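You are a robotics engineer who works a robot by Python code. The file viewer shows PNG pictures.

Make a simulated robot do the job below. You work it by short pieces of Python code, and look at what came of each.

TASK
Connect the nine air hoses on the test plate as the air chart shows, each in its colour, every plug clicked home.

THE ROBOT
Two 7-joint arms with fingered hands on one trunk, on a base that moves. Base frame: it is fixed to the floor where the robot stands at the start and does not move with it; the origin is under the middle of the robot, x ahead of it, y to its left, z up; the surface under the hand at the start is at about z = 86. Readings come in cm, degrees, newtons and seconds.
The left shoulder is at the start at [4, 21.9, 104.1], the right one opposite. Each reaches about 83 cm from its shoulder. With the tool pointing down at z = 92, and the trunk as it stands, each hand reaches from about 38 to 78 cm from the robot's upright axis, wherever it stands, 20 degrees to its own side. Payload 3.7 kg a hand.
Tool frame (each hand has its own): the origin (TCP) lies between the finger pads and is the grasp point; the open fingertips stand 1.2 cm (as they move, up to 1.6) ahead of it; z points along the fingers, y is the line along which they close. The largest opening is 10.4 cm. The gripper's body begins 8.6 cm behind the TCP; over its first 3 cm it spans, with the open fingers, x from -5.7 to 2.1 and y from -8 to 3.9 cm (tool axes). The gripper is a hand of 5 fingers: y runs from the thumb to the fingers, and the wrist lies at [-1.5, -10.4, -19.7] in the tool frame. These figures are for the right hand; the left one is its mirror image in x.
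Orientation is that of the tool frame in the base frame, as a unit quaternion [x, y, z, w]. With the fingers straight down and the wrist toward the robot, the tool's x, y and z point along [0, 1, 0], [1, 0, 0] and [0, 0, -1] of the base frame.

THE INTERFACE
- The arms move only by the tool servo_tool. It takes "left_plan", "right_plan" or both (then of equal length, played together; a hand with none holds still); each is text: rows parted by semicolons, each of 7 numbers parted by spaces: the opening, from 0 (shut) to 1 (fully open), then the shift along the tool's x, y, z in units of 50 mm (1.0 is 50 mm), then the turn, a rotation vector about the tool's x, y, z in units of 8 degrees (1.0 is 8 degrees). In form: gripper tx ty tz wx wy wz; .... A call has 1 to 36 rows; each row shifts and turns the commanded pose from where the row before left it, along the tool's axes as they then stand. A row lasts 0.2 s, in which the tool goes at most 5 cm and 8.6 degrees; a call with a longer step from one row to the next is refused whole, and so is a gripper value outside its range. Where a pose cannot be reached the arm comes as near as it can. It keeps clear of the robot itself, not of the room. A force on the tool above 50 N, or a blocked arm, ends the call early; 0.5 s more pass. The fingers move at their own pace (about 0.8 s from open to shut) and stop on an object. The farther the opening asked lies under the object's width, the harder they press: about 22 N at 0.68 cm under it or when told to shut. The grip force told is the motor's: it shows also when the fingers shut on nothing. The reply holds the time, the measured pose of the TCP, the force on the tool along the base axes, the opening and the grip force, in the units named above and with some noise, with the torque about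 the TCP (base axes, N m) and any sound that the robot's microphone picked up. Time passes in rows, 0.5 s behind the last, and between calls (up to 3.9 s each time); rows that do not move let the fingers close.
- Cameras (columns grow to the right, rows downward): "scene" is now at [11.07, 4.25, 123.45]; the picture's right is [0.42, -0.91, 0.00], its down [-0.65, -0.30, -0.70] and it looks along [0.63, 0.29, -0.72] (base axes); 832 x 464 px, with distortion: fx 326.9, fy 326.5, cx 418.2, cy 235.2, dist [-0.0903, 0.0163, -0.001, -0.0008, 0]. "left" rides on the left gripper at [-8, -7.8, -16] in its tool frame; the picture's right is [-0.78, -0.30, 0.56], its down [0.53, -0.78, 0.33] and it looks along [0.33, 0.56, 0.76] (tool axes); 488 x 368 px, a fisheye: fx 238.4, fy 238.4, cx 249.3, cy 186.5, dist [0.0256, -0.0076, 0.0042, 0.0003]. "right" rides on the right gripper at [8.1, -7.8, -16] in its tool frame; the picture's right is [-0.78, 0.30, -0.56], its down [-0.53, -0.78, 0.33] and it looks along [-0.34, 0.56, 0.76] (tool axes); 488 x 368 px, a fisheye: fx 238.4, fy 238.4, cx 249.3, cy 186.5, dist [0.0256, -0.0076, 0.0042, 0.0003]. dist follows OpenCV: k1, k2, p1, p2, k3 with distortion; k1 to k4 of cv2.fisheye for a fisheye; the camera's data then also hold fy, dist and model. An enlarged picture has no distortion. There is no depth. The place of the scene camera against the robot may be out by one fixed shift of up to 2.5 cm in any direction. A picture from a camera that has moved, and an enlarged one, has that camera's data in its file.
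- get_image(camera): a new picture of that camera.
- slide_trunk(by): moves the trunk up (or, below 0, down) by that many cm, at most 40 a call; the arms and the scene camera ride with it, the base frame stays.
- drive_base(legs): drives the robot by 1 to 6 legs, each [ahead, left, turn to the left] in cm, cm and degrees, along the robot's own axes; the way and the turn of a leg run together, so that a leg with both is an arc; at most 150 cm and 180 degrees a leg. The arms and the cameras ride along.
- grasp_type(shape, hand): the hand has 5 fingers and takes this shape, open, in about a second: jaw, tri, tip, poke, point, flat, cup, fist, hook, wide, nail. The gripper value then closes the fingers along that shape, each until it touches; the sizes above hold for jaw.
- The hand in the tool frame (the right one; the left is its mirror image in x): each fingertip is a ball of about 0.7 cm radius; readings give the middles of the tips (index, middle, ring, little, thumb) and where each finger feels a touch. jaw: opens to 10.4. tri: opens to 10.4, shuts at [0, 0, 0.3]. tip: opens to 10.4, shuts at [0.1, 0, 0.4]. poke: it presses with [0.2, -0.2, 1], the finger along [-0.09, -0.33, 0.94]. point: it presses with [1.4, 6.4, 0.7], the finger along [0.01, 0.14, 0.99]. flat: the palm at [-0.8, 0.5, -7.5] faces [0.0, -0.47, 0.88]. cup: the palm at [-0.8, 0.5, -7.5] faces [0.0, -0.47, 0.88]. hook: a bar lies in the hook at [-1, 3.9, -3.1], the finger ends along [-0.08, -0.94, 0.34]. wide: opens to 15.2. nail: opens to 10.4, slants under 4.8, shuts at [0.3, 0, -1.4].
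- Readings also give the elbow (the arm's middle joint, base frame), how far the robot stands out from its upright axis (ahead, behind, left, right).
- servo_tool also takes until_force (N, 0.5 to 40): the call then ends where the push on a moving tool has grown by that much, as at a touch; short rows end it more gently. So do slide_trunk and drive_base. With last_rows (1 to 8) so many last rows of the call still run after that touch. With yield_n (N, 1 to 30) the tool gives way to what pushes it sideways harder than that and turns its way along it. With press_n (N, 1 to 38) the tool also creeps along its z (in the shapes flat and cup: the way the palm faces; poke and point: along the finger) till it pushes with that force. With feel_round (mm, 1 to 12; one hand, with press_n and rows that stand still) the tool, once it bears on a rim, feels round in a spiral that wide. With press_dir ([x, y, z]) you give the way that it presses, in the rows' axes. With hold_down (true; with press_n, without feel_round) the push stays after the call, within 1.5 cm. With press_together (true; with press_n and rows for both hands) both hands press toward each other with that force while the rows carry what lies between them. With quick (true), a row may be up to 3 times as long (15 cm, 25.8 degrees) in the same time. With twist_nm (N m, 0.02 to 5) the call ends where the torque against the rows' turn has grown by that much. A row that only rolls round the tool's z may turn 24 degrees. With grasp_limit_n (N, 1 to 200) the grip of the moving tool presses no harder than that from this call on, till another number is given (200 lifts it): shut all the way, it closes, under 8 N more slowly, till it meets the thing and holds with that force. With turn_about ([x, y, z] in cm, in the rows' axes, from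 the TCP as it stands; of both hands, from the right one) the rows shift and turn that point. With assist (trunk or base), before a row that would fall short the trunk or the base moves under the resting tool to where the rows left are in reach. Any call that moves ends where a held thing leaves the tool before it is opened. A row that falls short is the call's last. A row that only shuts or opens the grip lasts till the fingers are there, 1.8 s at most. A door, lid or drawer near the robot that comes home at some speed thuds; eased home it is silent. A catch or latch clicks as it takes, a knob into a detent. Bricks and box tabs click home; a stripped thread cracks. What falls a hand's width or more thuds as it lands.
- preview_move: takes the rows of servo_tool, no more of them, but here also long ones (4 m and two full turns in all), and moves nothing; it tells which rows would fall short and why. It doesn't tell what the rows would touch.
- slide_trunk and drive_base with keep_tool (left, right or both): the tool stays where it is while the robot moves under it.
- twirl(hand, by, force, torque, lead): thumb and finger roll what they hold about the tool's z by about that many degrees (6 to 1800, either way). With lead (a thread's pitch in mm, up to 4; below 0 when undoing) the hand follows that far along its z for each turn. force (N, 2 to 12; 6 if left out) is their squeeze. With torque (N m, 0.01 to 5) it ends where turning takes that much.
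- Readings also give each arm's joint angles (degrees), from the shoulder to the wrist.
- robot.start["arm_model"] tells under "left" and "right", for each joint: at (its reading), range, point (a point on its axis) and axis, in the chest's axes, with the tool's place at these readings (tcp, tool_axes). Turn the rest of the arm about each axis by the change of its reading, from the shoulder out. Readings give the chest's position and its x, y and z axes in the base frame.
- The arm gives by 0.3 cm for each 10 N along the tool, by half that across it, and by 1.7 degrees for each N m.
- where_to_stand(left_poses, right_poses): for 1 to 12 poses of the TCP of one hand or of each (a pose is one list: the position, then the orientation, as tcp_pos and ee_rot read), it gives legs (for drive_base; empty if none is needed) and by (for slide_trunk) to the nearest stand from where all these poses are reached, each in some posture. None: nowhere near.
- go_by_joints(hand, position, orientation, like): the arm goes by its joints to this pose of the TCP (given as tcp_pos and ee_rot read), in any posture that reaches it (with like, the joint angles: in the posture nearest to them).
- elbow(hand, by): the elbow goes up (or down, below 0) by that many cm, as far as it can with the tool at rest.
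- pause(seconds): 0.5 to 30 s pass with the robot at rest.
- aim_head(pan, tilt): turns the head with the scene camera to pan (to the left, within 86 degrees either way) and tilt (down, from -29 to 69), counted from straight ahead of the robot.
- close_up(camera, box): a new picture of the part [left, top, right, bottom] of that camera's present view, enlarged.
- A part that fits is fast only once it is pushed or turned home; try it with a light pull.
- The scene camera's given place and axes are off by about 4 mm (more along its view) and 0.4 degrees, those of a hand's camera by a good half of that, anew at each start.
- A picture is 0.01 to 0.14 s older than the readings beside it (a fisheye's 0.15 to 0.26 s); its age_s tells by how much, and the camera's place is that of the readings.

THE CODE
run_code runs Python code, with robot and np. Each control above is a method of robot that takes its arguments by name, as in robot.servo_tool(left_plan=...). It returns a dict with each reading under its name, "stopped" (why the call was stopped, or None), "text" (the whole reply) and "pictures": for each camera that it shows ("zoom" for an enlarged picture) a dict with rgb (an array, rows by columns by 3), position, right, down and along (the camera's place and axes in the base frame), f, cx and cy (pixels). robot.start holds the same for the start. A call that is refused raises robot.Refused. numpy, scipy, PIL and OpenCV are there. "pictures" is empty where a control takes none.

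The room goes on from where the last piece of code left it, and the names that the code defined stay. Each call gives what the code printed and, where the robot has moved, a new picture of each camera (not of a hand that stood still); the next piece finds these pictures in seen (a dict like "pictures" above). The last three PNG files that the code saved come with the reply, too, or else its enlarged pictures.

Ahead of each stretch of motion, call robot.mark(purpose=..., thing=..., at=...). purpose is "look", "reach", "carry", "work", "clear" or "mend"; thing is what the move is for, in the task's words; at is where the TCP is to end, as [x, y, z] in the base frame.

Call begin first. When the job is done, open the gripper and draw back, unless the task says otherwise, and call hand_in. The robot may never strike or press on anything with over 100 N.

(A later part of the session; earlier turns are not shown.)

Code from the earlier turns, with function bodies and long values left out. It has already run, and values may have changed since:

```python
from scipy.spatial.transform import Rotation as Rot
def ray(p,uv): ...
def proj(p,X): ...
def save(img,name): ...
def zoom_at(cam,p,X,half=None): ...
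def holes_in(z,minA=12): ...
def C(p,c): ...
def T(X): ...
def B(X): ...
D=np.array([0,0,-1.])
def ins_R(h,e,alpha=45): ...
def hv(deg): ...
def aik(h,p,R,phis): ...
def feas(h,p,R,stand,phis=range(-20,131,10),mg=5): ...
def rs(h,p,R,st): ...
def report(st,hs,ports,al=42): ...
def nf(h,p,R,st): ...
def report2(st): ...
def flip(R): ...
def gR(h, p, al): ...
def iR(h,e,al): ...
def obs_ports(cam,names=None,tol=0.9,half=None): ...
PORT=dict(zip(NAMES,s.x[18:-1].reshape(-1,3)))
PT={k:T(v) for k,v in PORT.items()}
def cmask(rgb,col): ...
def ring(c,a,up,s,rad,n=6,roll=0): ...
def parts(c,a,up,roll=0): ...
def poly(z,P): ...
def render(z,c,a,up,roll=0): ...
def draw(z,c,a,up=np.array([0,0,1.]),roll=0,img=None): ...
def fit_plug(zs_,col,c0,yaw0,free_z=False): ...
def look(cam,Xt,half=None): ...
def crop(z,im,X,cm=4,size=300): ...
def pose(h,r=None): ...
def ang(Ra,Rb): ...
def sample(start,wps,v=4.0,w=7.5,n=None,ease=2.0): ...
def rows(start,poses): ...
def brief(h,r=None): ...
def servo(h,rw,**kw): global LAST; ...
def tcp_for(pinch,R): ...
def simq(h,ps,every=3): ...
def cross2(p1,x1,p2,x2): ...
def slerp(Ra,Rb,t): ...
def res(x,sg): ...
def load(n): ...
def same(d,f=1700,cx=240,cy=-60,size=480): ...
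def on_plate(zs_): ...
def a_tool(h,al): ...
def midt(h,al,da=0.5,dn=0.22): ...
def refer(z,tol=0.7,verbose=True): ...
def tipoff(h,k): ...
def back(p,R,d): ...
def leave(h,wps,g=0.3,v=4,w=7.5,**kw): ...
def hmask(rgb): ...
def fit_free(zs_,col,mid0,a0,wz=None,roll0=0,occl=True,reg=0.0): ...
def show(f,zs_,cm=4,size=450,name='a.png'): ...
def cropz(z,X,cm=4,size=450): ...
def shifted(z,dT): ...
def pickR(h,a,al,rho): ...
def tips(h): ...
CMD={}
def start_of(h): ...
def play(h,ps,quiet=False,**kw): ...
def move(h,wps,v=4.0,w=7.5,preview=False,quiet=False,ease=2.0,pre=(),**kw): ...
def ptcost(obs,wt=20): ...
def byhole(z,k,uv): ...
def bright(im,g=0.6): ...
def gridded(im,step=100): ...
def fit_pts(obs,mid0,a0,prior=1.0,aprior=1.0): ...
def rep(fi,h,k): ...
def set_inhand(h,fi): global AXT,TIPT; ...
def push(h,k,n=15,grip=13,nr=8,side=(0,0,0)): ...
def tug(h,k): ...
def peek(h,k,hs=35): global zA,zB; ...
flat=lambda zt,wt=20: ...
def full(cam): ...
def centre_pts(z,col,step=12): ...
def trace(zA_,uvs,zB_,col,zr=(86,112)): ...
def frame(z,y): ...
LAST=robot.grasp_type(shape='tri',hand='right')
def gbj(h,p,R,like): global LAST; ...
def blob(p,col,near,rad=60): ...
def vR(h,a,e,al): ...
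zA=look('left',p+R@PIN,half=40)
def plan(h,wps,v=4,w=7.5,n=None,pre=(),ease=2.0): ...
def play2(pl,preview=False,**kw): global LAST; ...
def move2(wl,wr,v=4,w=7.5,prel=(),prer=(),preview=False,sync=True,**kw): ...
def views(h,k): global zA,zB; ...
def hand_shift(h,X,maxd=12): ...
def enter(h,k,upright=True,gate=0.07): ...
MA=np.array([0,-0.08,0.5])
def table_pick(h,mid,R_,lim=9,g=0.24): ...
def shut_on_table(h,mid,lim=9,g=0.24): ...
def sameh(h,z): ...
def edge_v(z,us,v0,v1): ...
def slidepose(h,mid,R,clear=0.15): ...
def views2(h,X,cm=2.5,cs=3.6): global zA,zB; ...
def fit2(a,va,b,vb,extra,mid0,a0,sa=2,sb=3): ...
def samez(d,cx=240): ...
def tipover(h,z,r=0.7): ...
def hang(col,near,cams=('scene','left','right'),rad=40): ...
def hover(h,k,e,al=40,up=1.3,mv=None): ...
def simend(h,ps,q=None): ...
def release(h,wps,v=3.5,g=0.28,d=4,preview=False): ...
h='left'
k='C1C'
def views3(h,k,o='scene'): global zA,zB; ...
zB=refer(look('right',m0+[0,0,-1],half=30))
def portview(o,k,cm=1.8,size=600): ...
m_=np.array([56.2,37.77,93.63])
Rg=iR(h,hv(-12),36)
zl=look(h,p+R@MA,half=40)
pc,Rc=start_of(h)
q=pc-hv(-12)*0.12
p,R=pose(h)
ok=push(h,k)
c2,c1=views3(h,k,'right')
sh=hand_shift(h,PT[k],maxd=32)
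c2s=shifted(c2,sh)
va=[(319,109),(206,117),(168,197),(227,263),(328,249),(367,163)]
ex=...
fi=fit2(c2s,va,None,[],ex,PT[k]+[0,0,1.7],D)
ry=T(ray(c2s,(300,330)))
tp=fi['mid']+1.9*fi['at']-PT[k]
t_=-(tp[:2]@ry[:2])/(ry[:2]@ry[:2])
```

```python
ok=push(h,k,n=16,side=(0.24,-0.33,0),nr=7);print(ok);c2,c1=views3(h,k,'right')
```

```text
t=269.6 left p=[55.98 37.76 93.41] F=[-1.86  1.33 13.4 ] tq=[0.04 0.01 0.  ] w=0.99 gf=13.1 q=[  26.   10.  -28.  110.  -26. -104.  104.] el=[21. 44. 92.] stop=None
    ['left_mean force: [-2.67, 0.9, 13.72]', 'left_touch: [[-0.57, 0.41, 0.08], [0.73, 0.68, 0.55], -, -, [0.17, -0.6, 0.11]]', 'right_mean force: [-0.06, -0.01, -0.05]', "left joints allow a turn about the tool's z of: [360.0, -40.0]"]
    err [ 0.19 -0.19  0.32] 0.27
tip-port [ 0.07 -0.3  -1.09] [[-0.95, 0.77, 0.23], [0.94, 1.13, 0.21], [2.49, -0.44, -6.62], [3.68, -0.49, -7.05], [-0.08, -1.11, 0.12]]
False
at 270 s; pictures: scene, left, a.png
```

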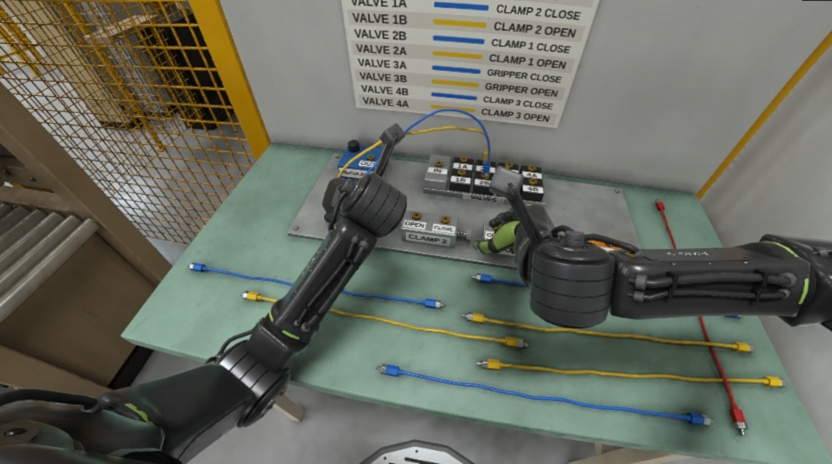

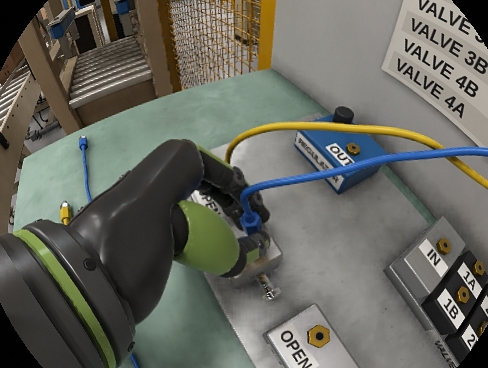

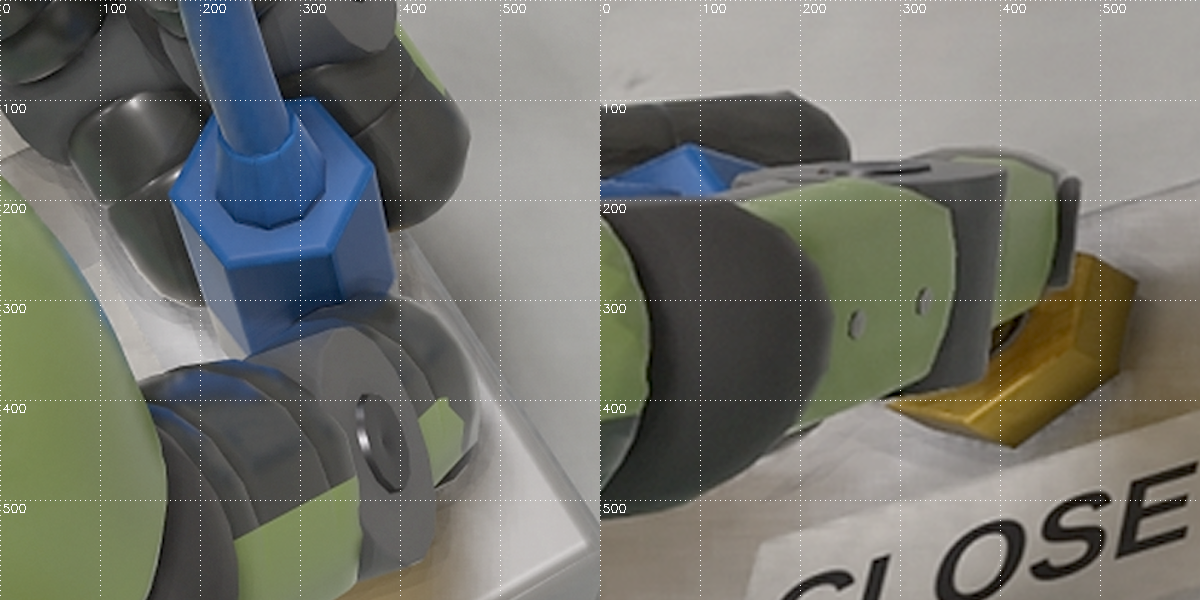

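```python
sh=hand_shift(h,PT[k],maxd=32);c2s=shifted(c2,sh)
va=[(317,98),(212,113),(170,197),(228,268),(330,250),(371,163)]
ex=[(c2s,-.78,-3,(247,356),2),(c2s,None,-4,(341,302),2),(c2s,-.78,-5,(396,276),2),(c2s,-.78,-2,(205,308),3)]
fi=fit2(c2s,va,None,[],ex,PT[k]+[0,0,1.7],D);rep(fi,h,k);print(fi['mid'])
ry=T(ray(c2s,(300,330)));tp=fi['mid']+1.9*fi['at']-PT[k];t_=-(tp[:2]@ry[:2])/(ry[:2]@ry[:2]);print(ry,t_,tp+t_*ry,fi['mid']+t_*ry)
print(tips(h)-PT[k]);print(robot.pause(seconds=0.5)['left_mean force'] if False else '')
zs=look('scene',PT[k]+[0,0,1.5],half=40)
save(np.hstack([portview('right',k,cm=2.5),crop(zA,draw(shifted(zA,sh),fi['c'],fi['a'],fi['up'],fi['roll']),B(fi['mid']),2.5,600)]),'a.png')
```

```text
hand cam shift 3 [-0.08  0.1  -0.04]
cost 45.3 axis [ 0.12 -0.07 -0.99] | tool mid [-0.01  0.3   0.03] axis [ 0.49 -0.05  0.87] | tip-port [ 0.04  0.17 -0.59]
[56.06 38.05 93.39]
[ 0.23  0.35 -0.91] -0.3673072545762109 [-0.1   0.06  0.14] [55.98 37.92 93.72]
[[ 0.71  0.61  2.1 ]
 [-0.7   1.27  0.98]
 [-0.42 -1.07  1.67]]
at 270 s; pictures: a.png
```

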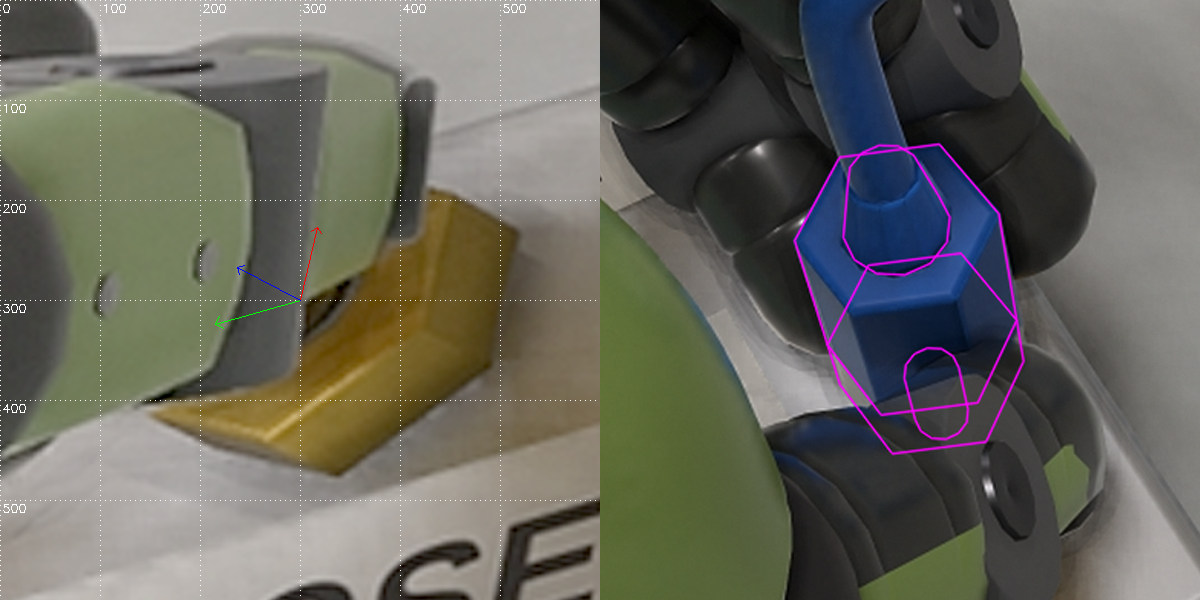

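```python
def push2(h,k,at,n=18,grip=20,nr=8,side=(0,0,0),about=None):
    p,R=start_of(h);dR=Rot.from_rotvec(np.cross(at,D));side=np.array(side,float);ps=[]
    for i in range(nr):
        t=min(1,(i+1)/3);Q=Rot.from_rotvec(dR.as_rotvec()*t).as_matrix();c=p if about is None else about
        ps.append((c+Q@(p-c)+side*t,Q@R,0))
    play(h,ps,press_n=n,press_dir=(ps[-1][1].T@D).tolist(),grasp_limit_n=grip);print('tip-port',tipoff(h,k),LAST[h+'_fingertips'])
    return 'snap' in LAST['text'] or 'click' in LAST['text']
set_inhand(h,fi);ok=push2(h,k,np.array([0.12,-0.06,-0.99]));print(ok);c2,c1=views3(h,k,'right')
```

```text
t=271.4 left p=[56.22 37.7  93.21] F=[ 1.02  0.9  17.3 ] tq=[0.05 0.02 0.  ] w=0.95 gf=20.4 q=[  30.    8.  -28.  106.  -26. -109.   99.] el=[23. 44. 93.] stop=None
    ['left_mean force: [0.44, 0.59, 17.0]', 'left_touch: [[-0.51, 0.47, 0.08], [0.73, 0.67, 0.39], -, -, [0.1, -0.62, 0.23]]', 'right_mean force: [0.05, -0.19, 0.14]', "left joints allow a turn about the tool's z of: [130.0, -30.0]"]
    err [-0.24  0.06  0.2 ] 0.25
tip-port [ 0.01  0.24 -0.8 ] [[-0.81, 0.66, 0.25], [0.87, 1.1, 0.32], [2.49, -0.44, -6.62], [3.68, -0.49, -7.05], [0.06, -1.02, 0.22]]
False
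at 271 s; pictures: scene, left, a.png
```

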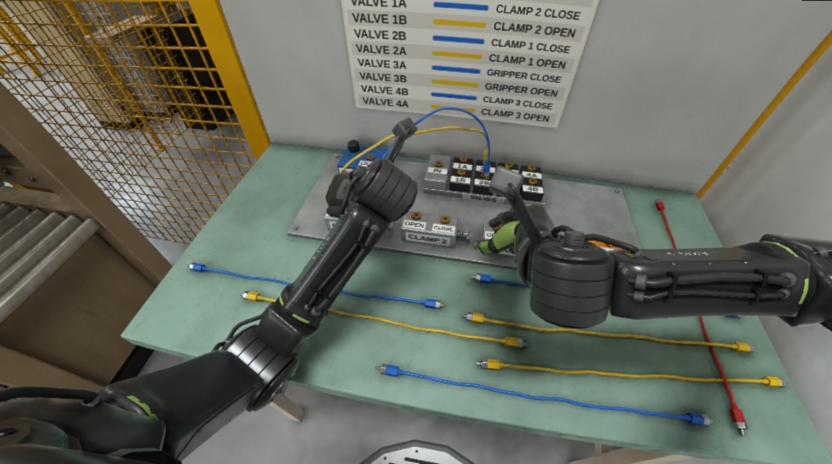

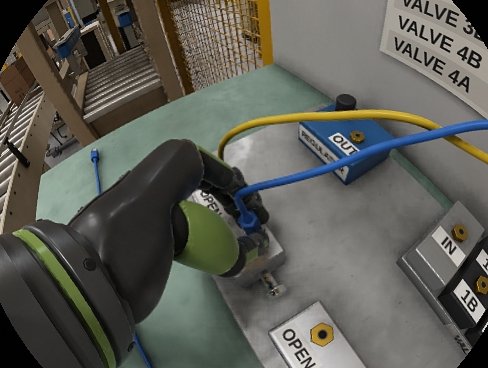

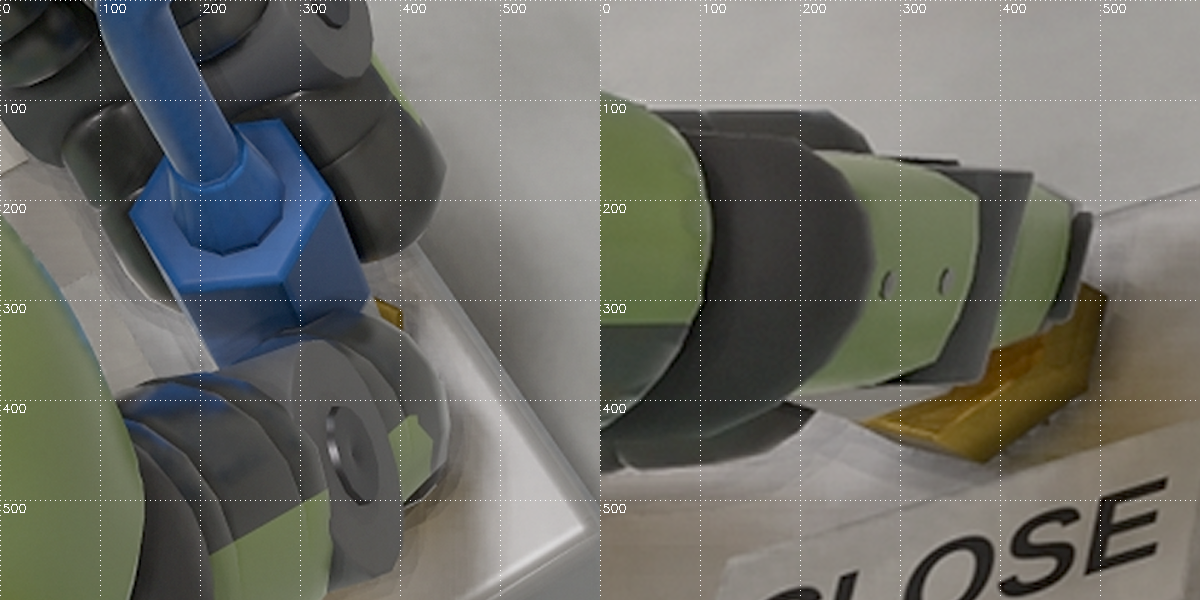

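```python
sh=hand_shift(h,PT[k],maxd=32);c2s=shifted(c2,sh)
va=[(281,120),(170,131),(129,213),(180,288),(287,279),(334,197)]
ex=[(c2s,None,-3,(216,368),2),(c2s,None,-4,(300,326),2),(c2s,-.78,-5,(373,300),3),(c2s,None,-2,(170,288),3),(c2s,-3.38,None,(208,158),4)]
fi=fit2(c2s,va,None,[],ex,PT[k]+[0,0,1.7],D);rep(fi,h,k);print(fi['mid'])
ry=T(ray(c2s,(300,330)));tp=fi['mid']+1.7*fi['at']-PT[k];t_=-(tp[:2]@ry[:2])/(ry[:2]@ry[:2]);print(ry,t_,tp+t_*ry,fi['mid']+t_*ry)
print(tips(h)-PT[k])
zs=refer(look('scene',PT[k]+[0,0,1.5],half=40))
save(np.hstack([portview('right',k,cm=3),crop(zA,draw(shifted(zA,sh),fi['c'],fi['a'],fi['up'],fi['roll']),B(fi['mid']),2.5,600),cropz(zs,B(PT[k]),5,600)['rgb']]),'a.png')
```

```text
hand cam shift 2 [0.01 0.03 0.01]
cost 20.0 axis [ 0.07 -0.04 -1.  ] | tool mid [-0.06 -0.06 -0.44] axis [ 0.42 -0.06  0.9 ] | tip-port [-0.1  -0.16 -0.37]
[56.04 37.66 93.62]
[ 0.14  0.41 -0.9 ] 0.39700744290515305 [-0.08  0.03 -0.13] [56.1  37.82 93.26]
[[ 0.86  0.44  1.72]
 [-0.43  1.2   0.85]
 [-0.24 -1.02  1.26]]
at 271 s; pictures: a.png
```

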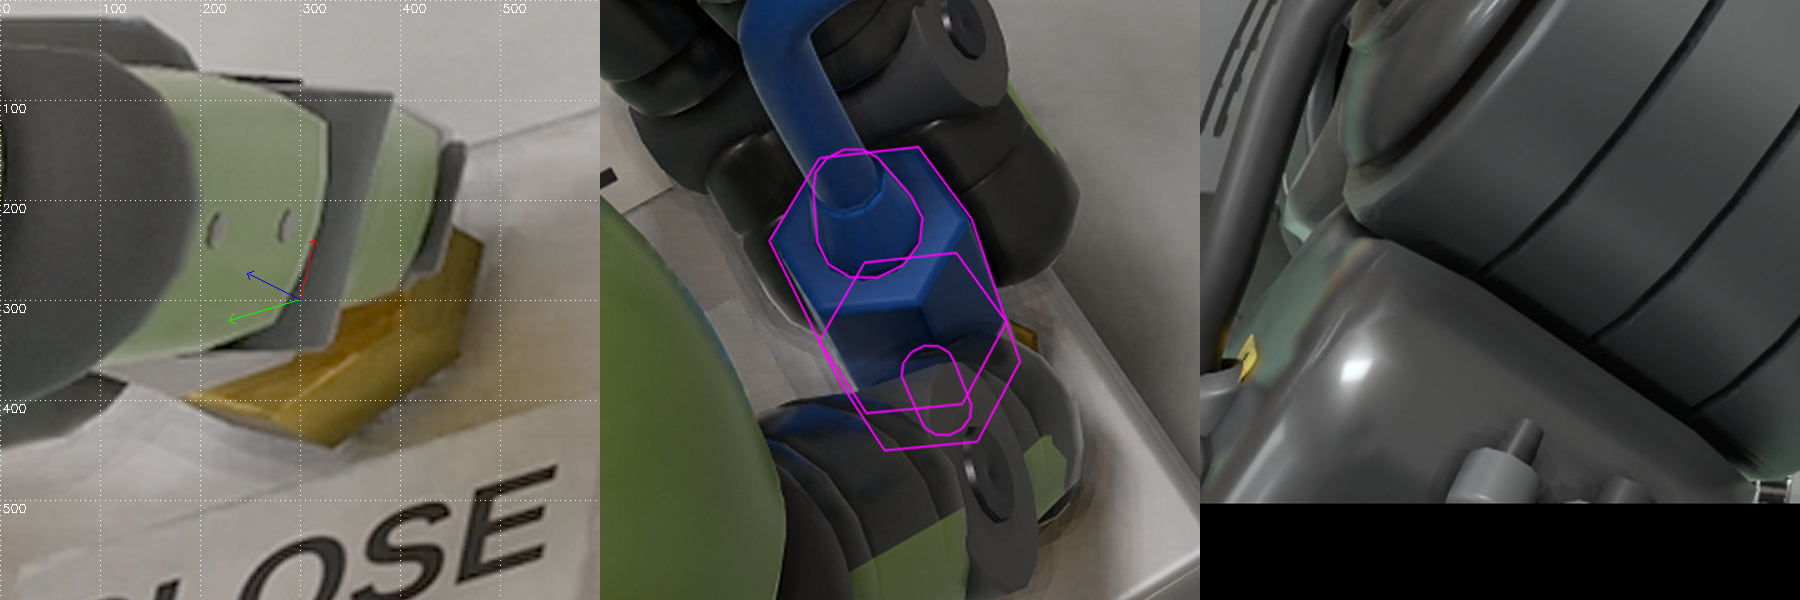

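```python
CMD.pop(h,None);p,R=pose(h);m_=np.array([56.2,37.77,93.63]);Rg=iR(h,hv(-12),36)
q=m_-Rg@(midt(h,36,0.7,0.22)+[0,0.08,0]);print(q,q-p)
robot.mark(purpose='mend',thing='blue plug in CLAMP 1 CLOSE',at=B(q).round(1).tolist())
play(h,[(p+[0,0,0.3],R,0),(p+[0,0,0.55],R,0.18),(p+[0,0,0.6],R,0.18)],quiet=True);CMD.pop(h,None);brief(h)
move(h,[(q,Rg,0.18)],v=0.5,w=3,ease=1);p,R=pose(h);print(R.T@(m_-p))
c2,c1=views3(h,k,'right')
```

```text
[55.97 37.74 94.33] [-0.25  0.04  1.12]
t=273.2 left p=[56.13 37.56 92.58] F=[0.14 0.17 0.7 ] tq=[ 0.01 -0.   -0.05] w=1.95 gf=0.1 q=[  29.    8.  -28.  106.  -26. -109.   99.] el=[22. 44. 93.] stop=None
    ['left_touch: [[-0.35, 0.79, 0.11], [1.09, 1.26, 0.98], -, -, -]', "left joints allow a turn about the tool's z of: [130.0, -30.0]"]
t=274.6 left p=[55.97 37.62 94.2 ] F=[0.95 0.61 0.5 ] tq=[-0.03  0.01 -0.01] w=1.84 gf=0.1 q=[  27.    9.  -27.  111.  -26. -106.  102.] el=[22. 44. 93.] stop=None
    ['left_touch: [[-0.46, 0.7, -0.03], -, -, -, -]', "left joints allow a turn about the tool's z of: [130.0, -30.0]"]
    err [0.   0.12 0.13] 0.38
[0.17 0.2  0.58]
at 275 s; pictures: scene, left, a.png
```

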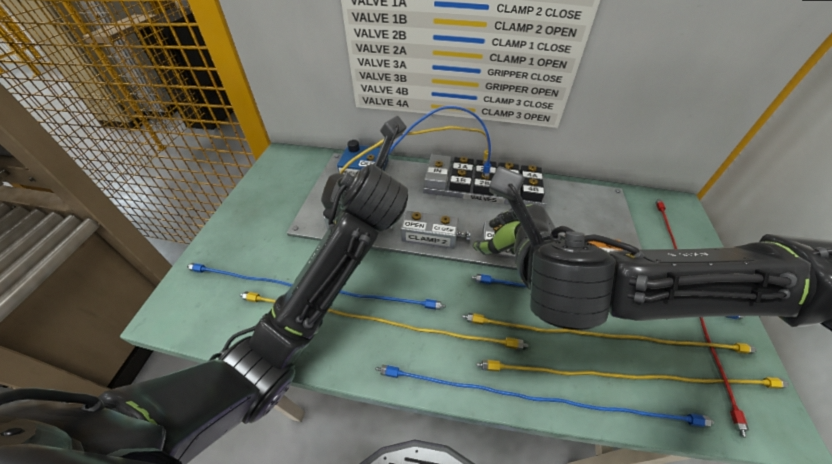

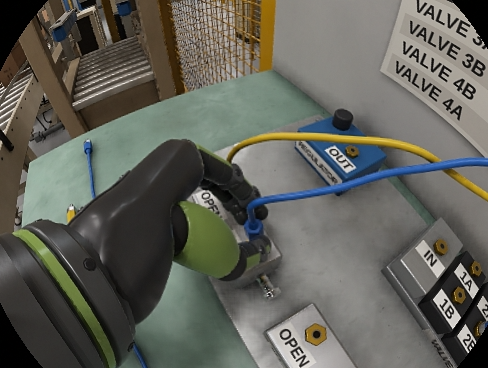

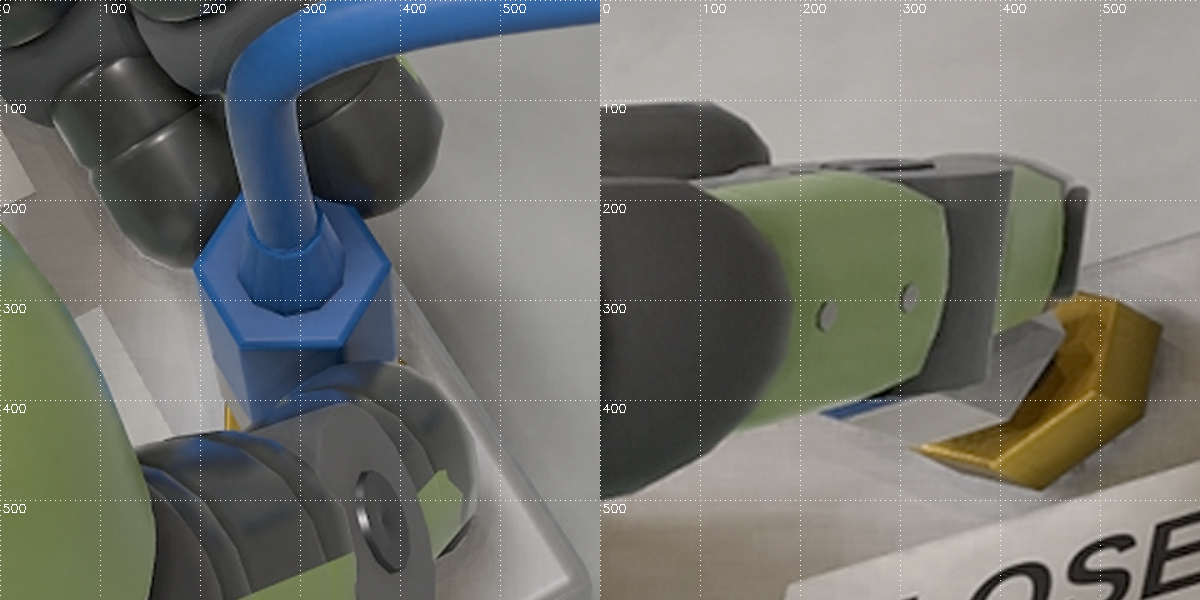

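```python
sh=hand_shift(h,PT[k],maxd=32);c2s=shifted(c2,sh)
va=[(347,201),(243,197),(193,268),(243,347),(341,346),(391,268)]
cz=cropz(zB,B(PT[k]+[0,0,0.4]),2.0,800)
ex=[(c2s,-.78,-3,(250,422),3),(c2s,None,-4,(343,362),2),(c2s,-.78,-5,(394,358),3),(c2s,-.78,-2,(217,383),3),(c2s,-3.38,None,(282,228),4)]
fi=fit2(c2s,va,None,[],ex,PT[k]+[0,0,1.7],D);rep(fi,h,k);print(fi['mid'])
ry=T(ray(c2s,(300,330)));tp=fi['mid']+1.7*fi['at']-PT[k];t_=-(tp[:2]@ry[:2])/(ry[:2]@ry[:2]);print(ry,t_,tp+t_*ry,fi['mid']+t_*ry)
save(np.hstack([gridded(bright(cz['rgb'],.6)),draw(cz,fi['c'],fi['a'],fi['up'],fi['roll'])]),'a.png');print(proj(cz,PORT[k]),proj(cz,B(PT[k]+[0,0,0.5])))
```

```text
hand cam shift 3 [0.05 0.23 0.  ]
cost 52.5 axis [ 0.06 -0.05 -1.  ] | tool mid [0.62 0.32 1.21] axis [ 0.53 -0.03  0.85] | tip-port [ 0.06  0.06 -1.13]
[56.23 37.88 92.86]
[ 0.23  0.36 -0.91] -0.20413057913272484 [-0.02  0.01 -0.35] [56.19 37.81 93.04]
[481.35 442.67] [379.38 389.18]
at 275 s; pictures: a.png
```

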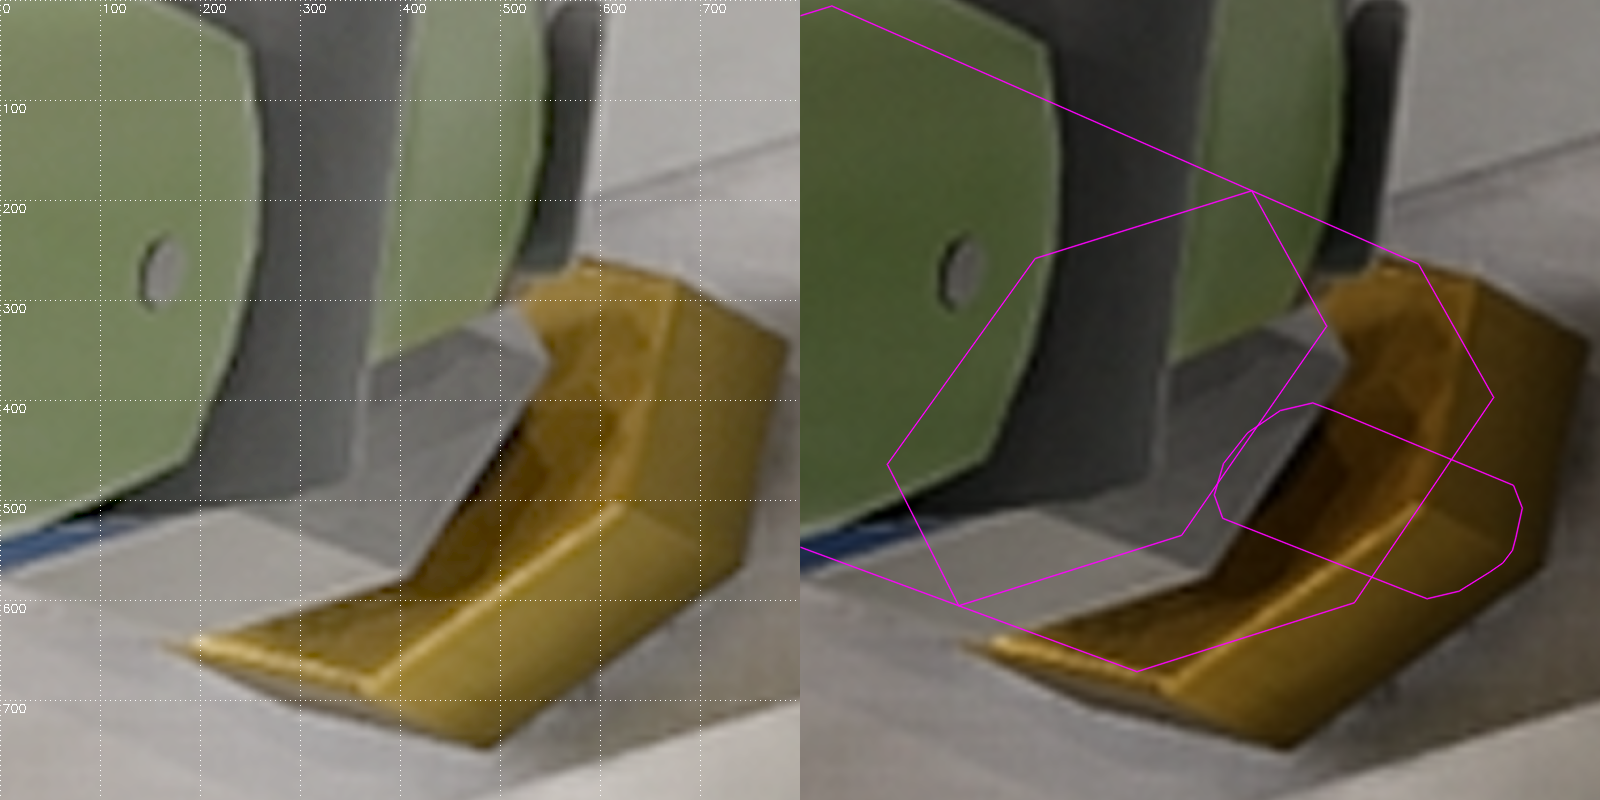

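```python
pc,Rc=start_of(h);q=pc+[0.03,0.06,-0.1]
robot.mark(purpose='work',thing='plug into port CLAMP 1 CLOSE',at=B(q+[0,0,-0.5]).round(1).tolist())
play(h,[(q,Rc,0.18),(q,Rc,0),(q,Rc,0),(q,Rc,0)],grasp_limit_n=20);print(LAST['left_fingertips'],T(LAST['left_mean force']));print(tips(h)-PT[k])
c2,c1=views3(h,k,'right')
```

```text
t=276.1 left p=[55.9  37.77 94.03] F=[ 0.85  0.12 -0.1 ] tq=[0.02 0.01 0.  ] w=0.85 gf=14.0 q=[  27.    9.  -27.  111.  -26. -106.  102.] el=[21. 44. 92.] stop=None
    ['left_mean force: [0.63, -0.07, -0.08]', 'left_touch: [[-0.64, 0.72, 0.06], [0.84, 0.85, 0.38], -, -, [0.0, -0.44, 0.21]]', 'right_mean force: [-0.23, -0.12, -0.04]', "left joints allow a turn about the tool's z of: [130.0, -30.0]"]
    err [0.1  0.03 0.2 ] 0.35
[[-0.92, 1.0, 0.35], [0.99, 1.23, 0.36], [2.5, -0.73, -6.22], [3.62, -0.8, -6.63], [-0.12, -1.01, 0.24]] [ 0.6  -0.2  -0.08]
[[ 0.73  0.83  2.59]
 [-0.73  1.37  1.47]
 [-0.38 -0.99  2.21]]
at 276 s; pictures: scene, left, a.png
```

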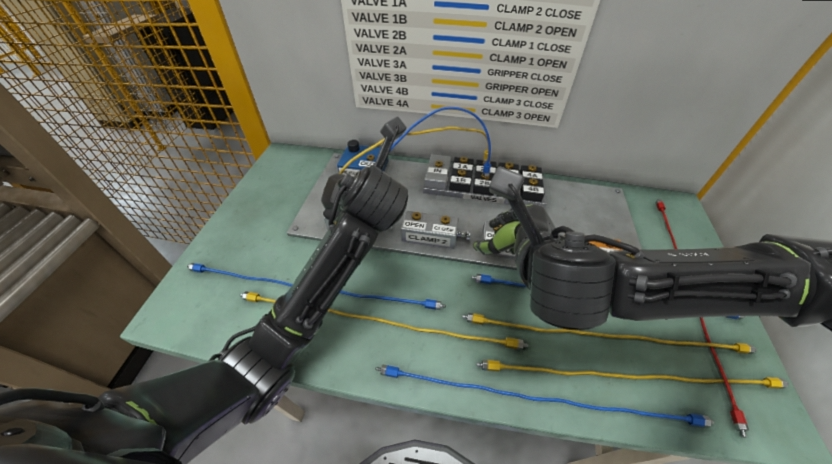

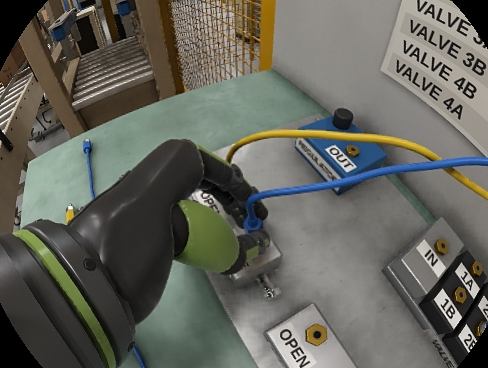

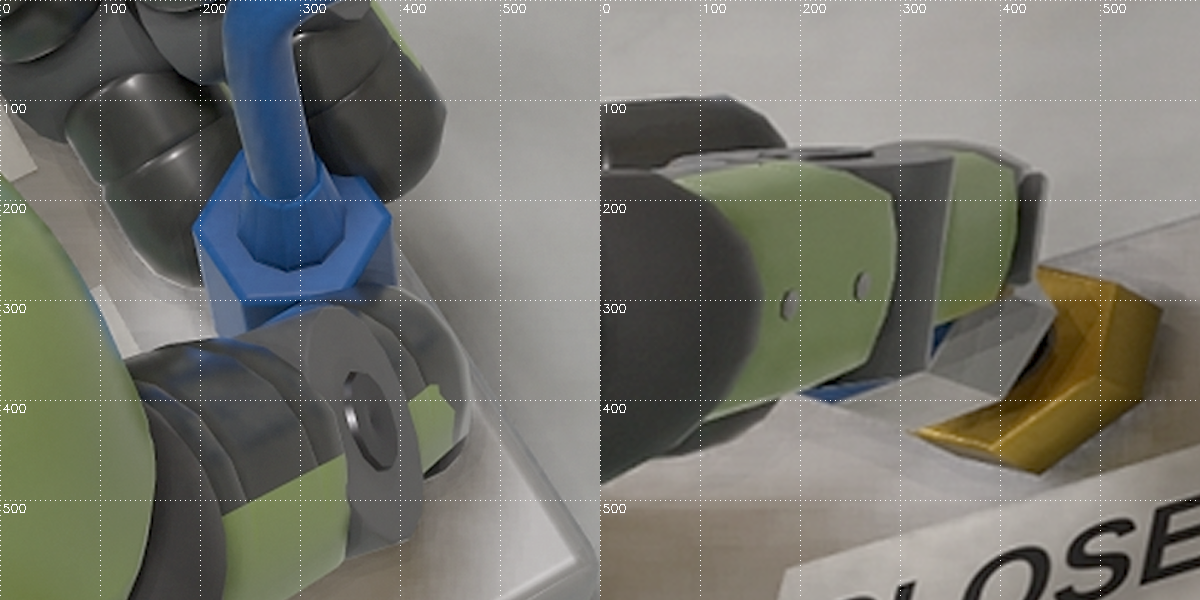

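```python
def hand_shift2(h,keys):
    pf=full(h);out={}
    for k_ in keys:
        z=C(zoom_at(h,pf,PORT[k_],half=30),h);d=PORT[k_]-z['position'];L=np.linalg.norm(d)
        m=[q for q in holes_in(z) if q[2]>40 and np.linalg.norm(np.cross(ray(z,q[:2]),d))<0.8]
        if len(m)==1: out[k_]=(T(d/L-ray(z,m[0][:2]))*L).round(2)
    return out
print(hand_shift2(h,['C2O','OUT','IN','1A','1B']));print(hand_shift2('right',['C2O','C2C','OUT','IN']))
print(T(zA['position']),[T(look(h,PT[k],half=36)['position']) for i in range(3)])
up_=lambda z,dep,roll: draw(z,B(PT[k]+[0,0,1-dep]),B(D),B([1,0,0]),roll)
save(np.hstack([up_(c2,0.6,0.3),up_(c1,0.6,0.3)]),'a.png')
```

```text
{'C2O': array([ 0.01,  0.03, -0.  ]), 'OUT': array([ 0.02, -0.04,  0.  ]), 'IN': array([ 0.01, -0.01,  0.01]), '1A': array([-0.01, -0.03,  0.  ]), '1B': array([-0.01, -0.02,  0.  ])}
{'C2O': array([-0.  , -0.14, -0.07]), 'C2C': array([-0.04, -0.08, -0.05]), 'OUT': array([ 0.02, -0.22, -0.2 ]), 'IN': array([-0.08, -0.12, -0.16])}
[ 51.58  30.49 111.69] [array([ 51.58,  30.49, 111.69]), array([ 51.58,  30.49, 111.69]), array([ 51.58,  30.49, 111.69])]
at 276 s; pictures: a.png
```

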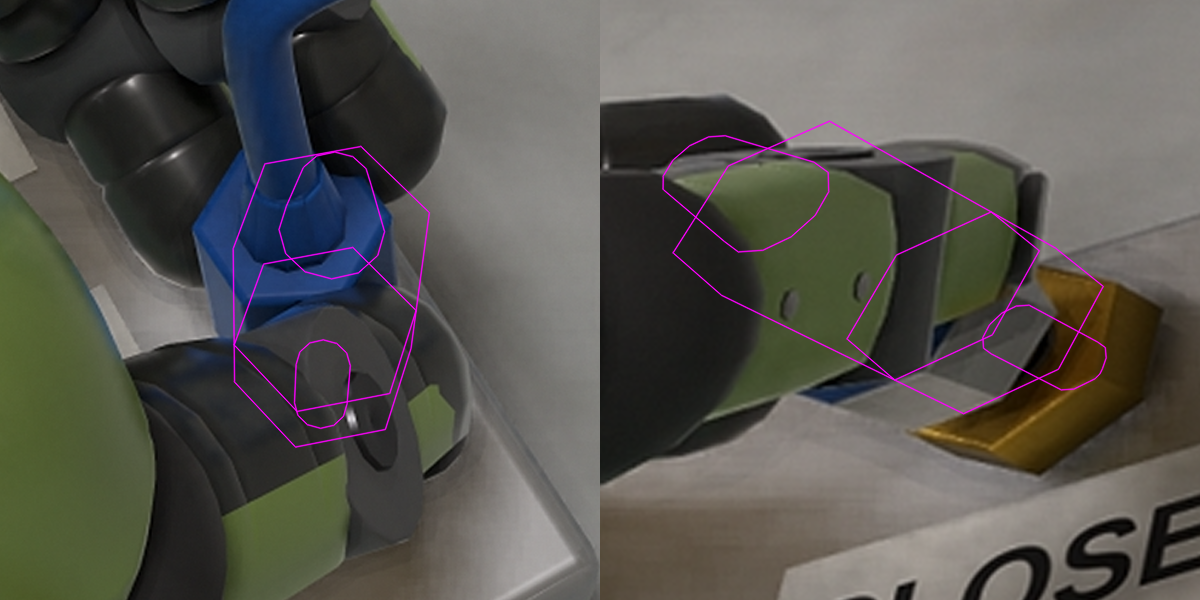

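```python
p,R=pose(h);TIPT=R.T@(PT[k]+[0,0,-0.6]-p);AXT=R.T@D
pc,Rc=start_of(h);dR=Rot.from_rotvec(np.cross([0.08,0,-1],D)).as_matrix();q=pc+[0.27,0,0]
ps=[(pc+(q-pc)*t,slerp(Rc,dR@Rc,t),0) for t in (0.5,1,1)]
play(h,ps,grasp_limit_n=20);print(T(LAST['left_mean force']) if 'left_mean force' in LAST else '')
c2,c1=views3(h,k,'right');save(np.hstack([up_(c2,0.6,0.15),up_(c1,0.6,0.15)]),'a.png');print(hand_shift2(h,['C2O','OUT']))
```

```text
t=277.0 left p=[56.12 37.86 94.16] F=[-0.45 -1.13 -0.2 ] tq=[-0.01 -0.03  0.01] w=0.91 gf=13.8 q=[  29.    8.  -26.  108.  -24. -109.   99.] el=[23. 43. 93.] stop=None
    ['left_touch: [[-0.61, 0.58, 0.09], [0.78, 0.73, 0.43], -, -, [0.04, -0.53, 0.25]]', "left joints allow a turn about the tool's z of: [130.0, -30.0]"]
    err [ 0.15 -0.06  0.07] 0.32

{'C2O': array([-0.05, -0.01, -0.01]), 'OUT': array([ 0.05, -0.05,  0.02])}
at 277 s; pictures: scene, left, a.png
```

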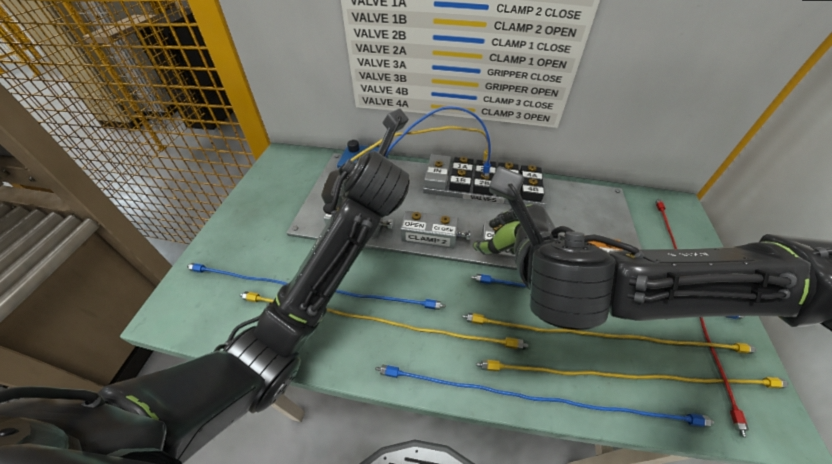

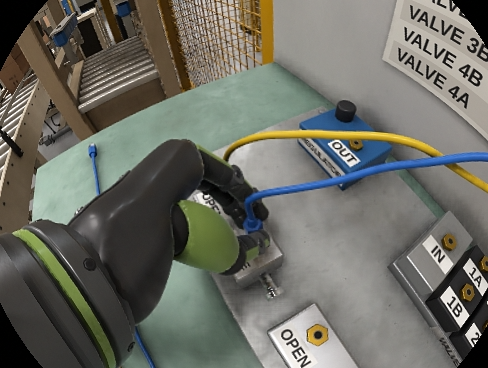

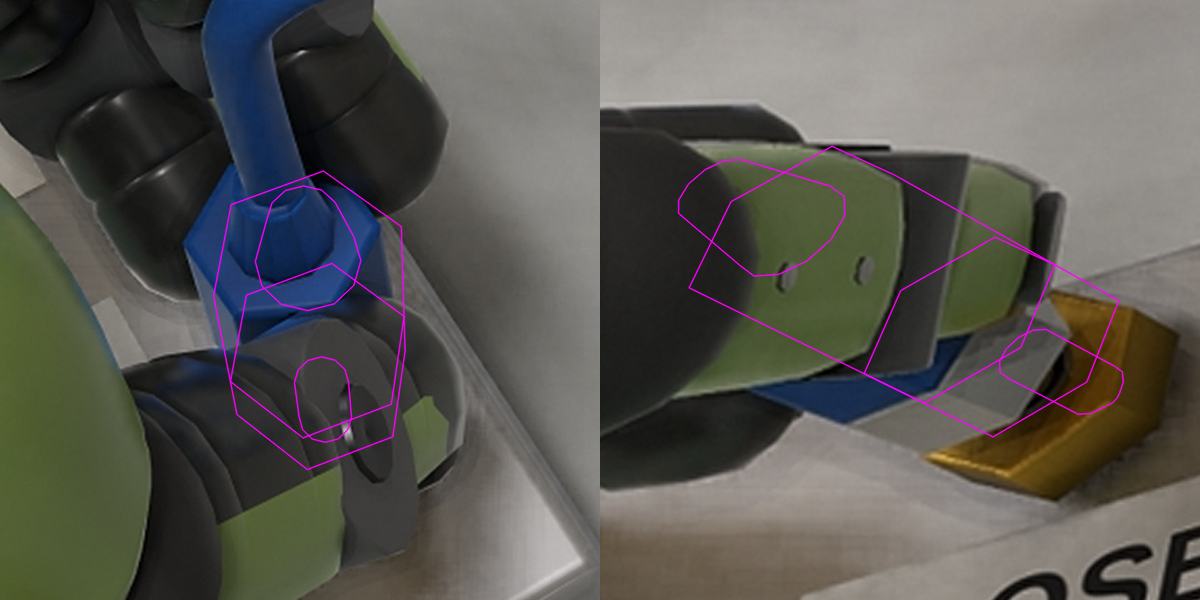

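```python
ok=push(h,k,n=20,grip=22,side=(0.12,-0.16,0),nr=9);print(ok);c2,c1=views3(h,k,'right');save(np.hstack([up_(c2,0.8,0.15),up_(c1,0.8,0.15)]),'a.png')
```

```text
t=279.0 left p=[56.12 37.85 93.75] F=[-2.45  0.95 20.  ] tq=[0.11 0.02 0.02] w=0.99 gf=22.1 q=[  28.    8.  -26.  108.  -25. -108.  100.] el=[23. 43. 93.] stop=None
    ['left_mean force: [-2.47, 0.46, 18.32]', 'left_touch: [[-0.66, 0.72, 0.12], [0.57, 0.88, 0.64], -, -, [-0.19, -0.38, 0.11]]', 'right_mean force: [0.07, -0.2, -0.01]', "left joints allow a turn about the tool's z of: [130.0, -30.0]"]
    err [ 0.27 -0.21  0.48] 1.11
tip-port [ 0.05  0.09 -0.9 ] [[-0.92, 1.0, 0.35], [0.91, 1.21, 0.23], [2.44, -0.51, -6.48], [3.71, -0.56, -6.96], [-0.31, -0.8, 0.16]]
False
at 279 s; pictures: scene, left, a.png
```

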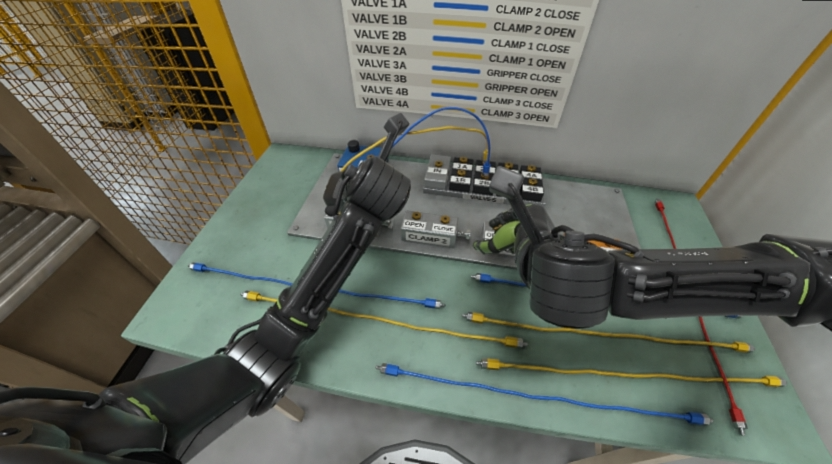

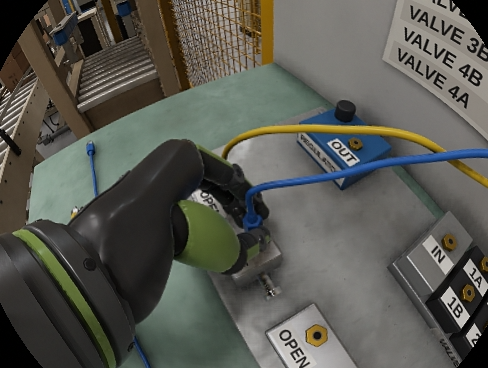

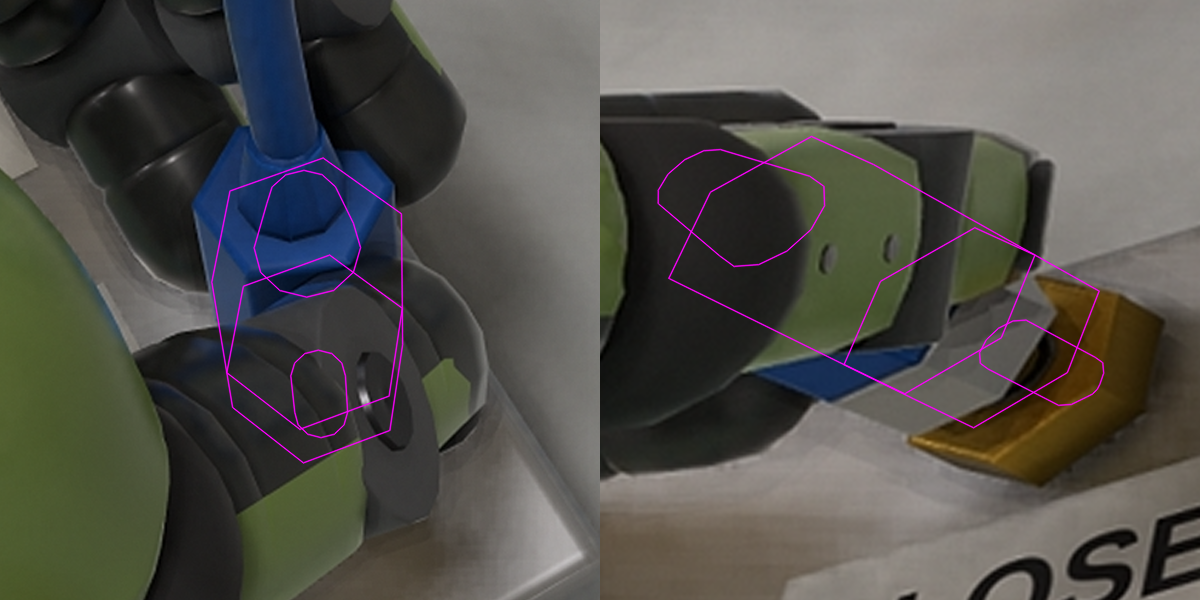

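```python
def rock(h,k,rv,n=18,grip=22,nr=5,hold=3,side=(0,0,0),preview=False,frac=0.6):
    p,R=start_of(h);c=PT[k]*frac+p*(1-frac);ps=[];side=np.array(side,float)
    for i in range(nr+hold):
        t=min(1,(i+1)/nr);Q=Rot.from_rotvec(np.radians(rv)*t).as_matrix();ps.append((c+Q@(p-c)+side*t,Q@R,0))
    if preview: simq(h,ps);print(robot.preview_move(**{h+'_plan':'; '.join(rows((p,R),ps))})['text'].split('\n')[0]);return
    play(h,ps,press_n=n,press_dir=(ps[-1][1].T@D).tolist(),grasp_limit_n=grip);print('tip-port',tipoff(h,k),LAST[h+'_fingertips'])
    return 'snap' in LAST['text'] or 'click' in LAST['text']
rock(h,k,np.array([8.,0,0]),preview=True)
```

```text
0 True [  28.    8.  -27.  107.  -26. -108.  100.] [22. 43. 93.]
3 True [  29.    8.  -31.  106.  -30. -108.  100.] [23. 43. 93.]
6 True [  29.    8.  -32.  106.  -31. -109.   99.] [23. 43. 93.]
7 True [  29.    8.  -32.  106.  -31. -109.   99.] [23. 43. 93.]
every row is in reach
at 279 s; pictures: scene
```

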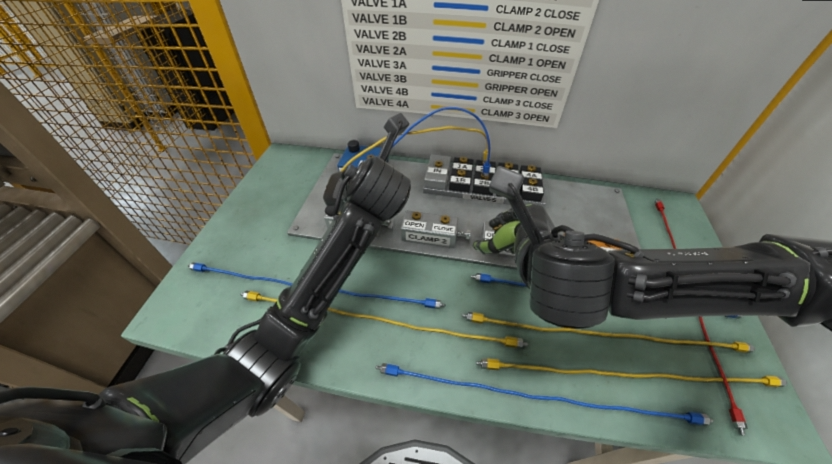

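```python
ok=rock(h,k,np.array([8.,0,0]),side=(-0.08,0,0));print(ok);c2,c1=views3(h,k,'right');save(np.hstack([up_(c2,0.8,0.15),up_(c1,0.8,0.15)]),'a.png')
```

```text
t=280.9 left p=[56.15 37.6  93.27] F=[-0.54 -0.6  17.9 ] tq=[0.1  0.01 0.  ] w=1.0 gf=22.4 q=[  29.    8.  -32.  105.  -31. -108.   99.] el=[23. 43. 93.] stop=None
    ['left_mean force: [-1.16, -0.45, 16.5]', 'left_touch: [[-0.66, 0.82, 0.1], [0.66, 0.9, 0.48], -, -, [-0.2, -0.35, 0.06]]', 'right_mean force: [-0.36, -0.21, -0.04]', "left joints allow a turn about the tool's z of: [140.0, -40.0]", 'heard: snap']
    err [-0.11  0.08  0.48] 0.24
tip-port [ 0.08  0.25 -1.36] [[-0.98, 1.15, 0.22], [0.86, 1.38, 0.3], [2.44, -0.51, -6.48], [3.71, -0.56, -6.96], [-0.41, -0.7, 0.08]]
True
at 281 s; pictures: scene, left, a.png
```

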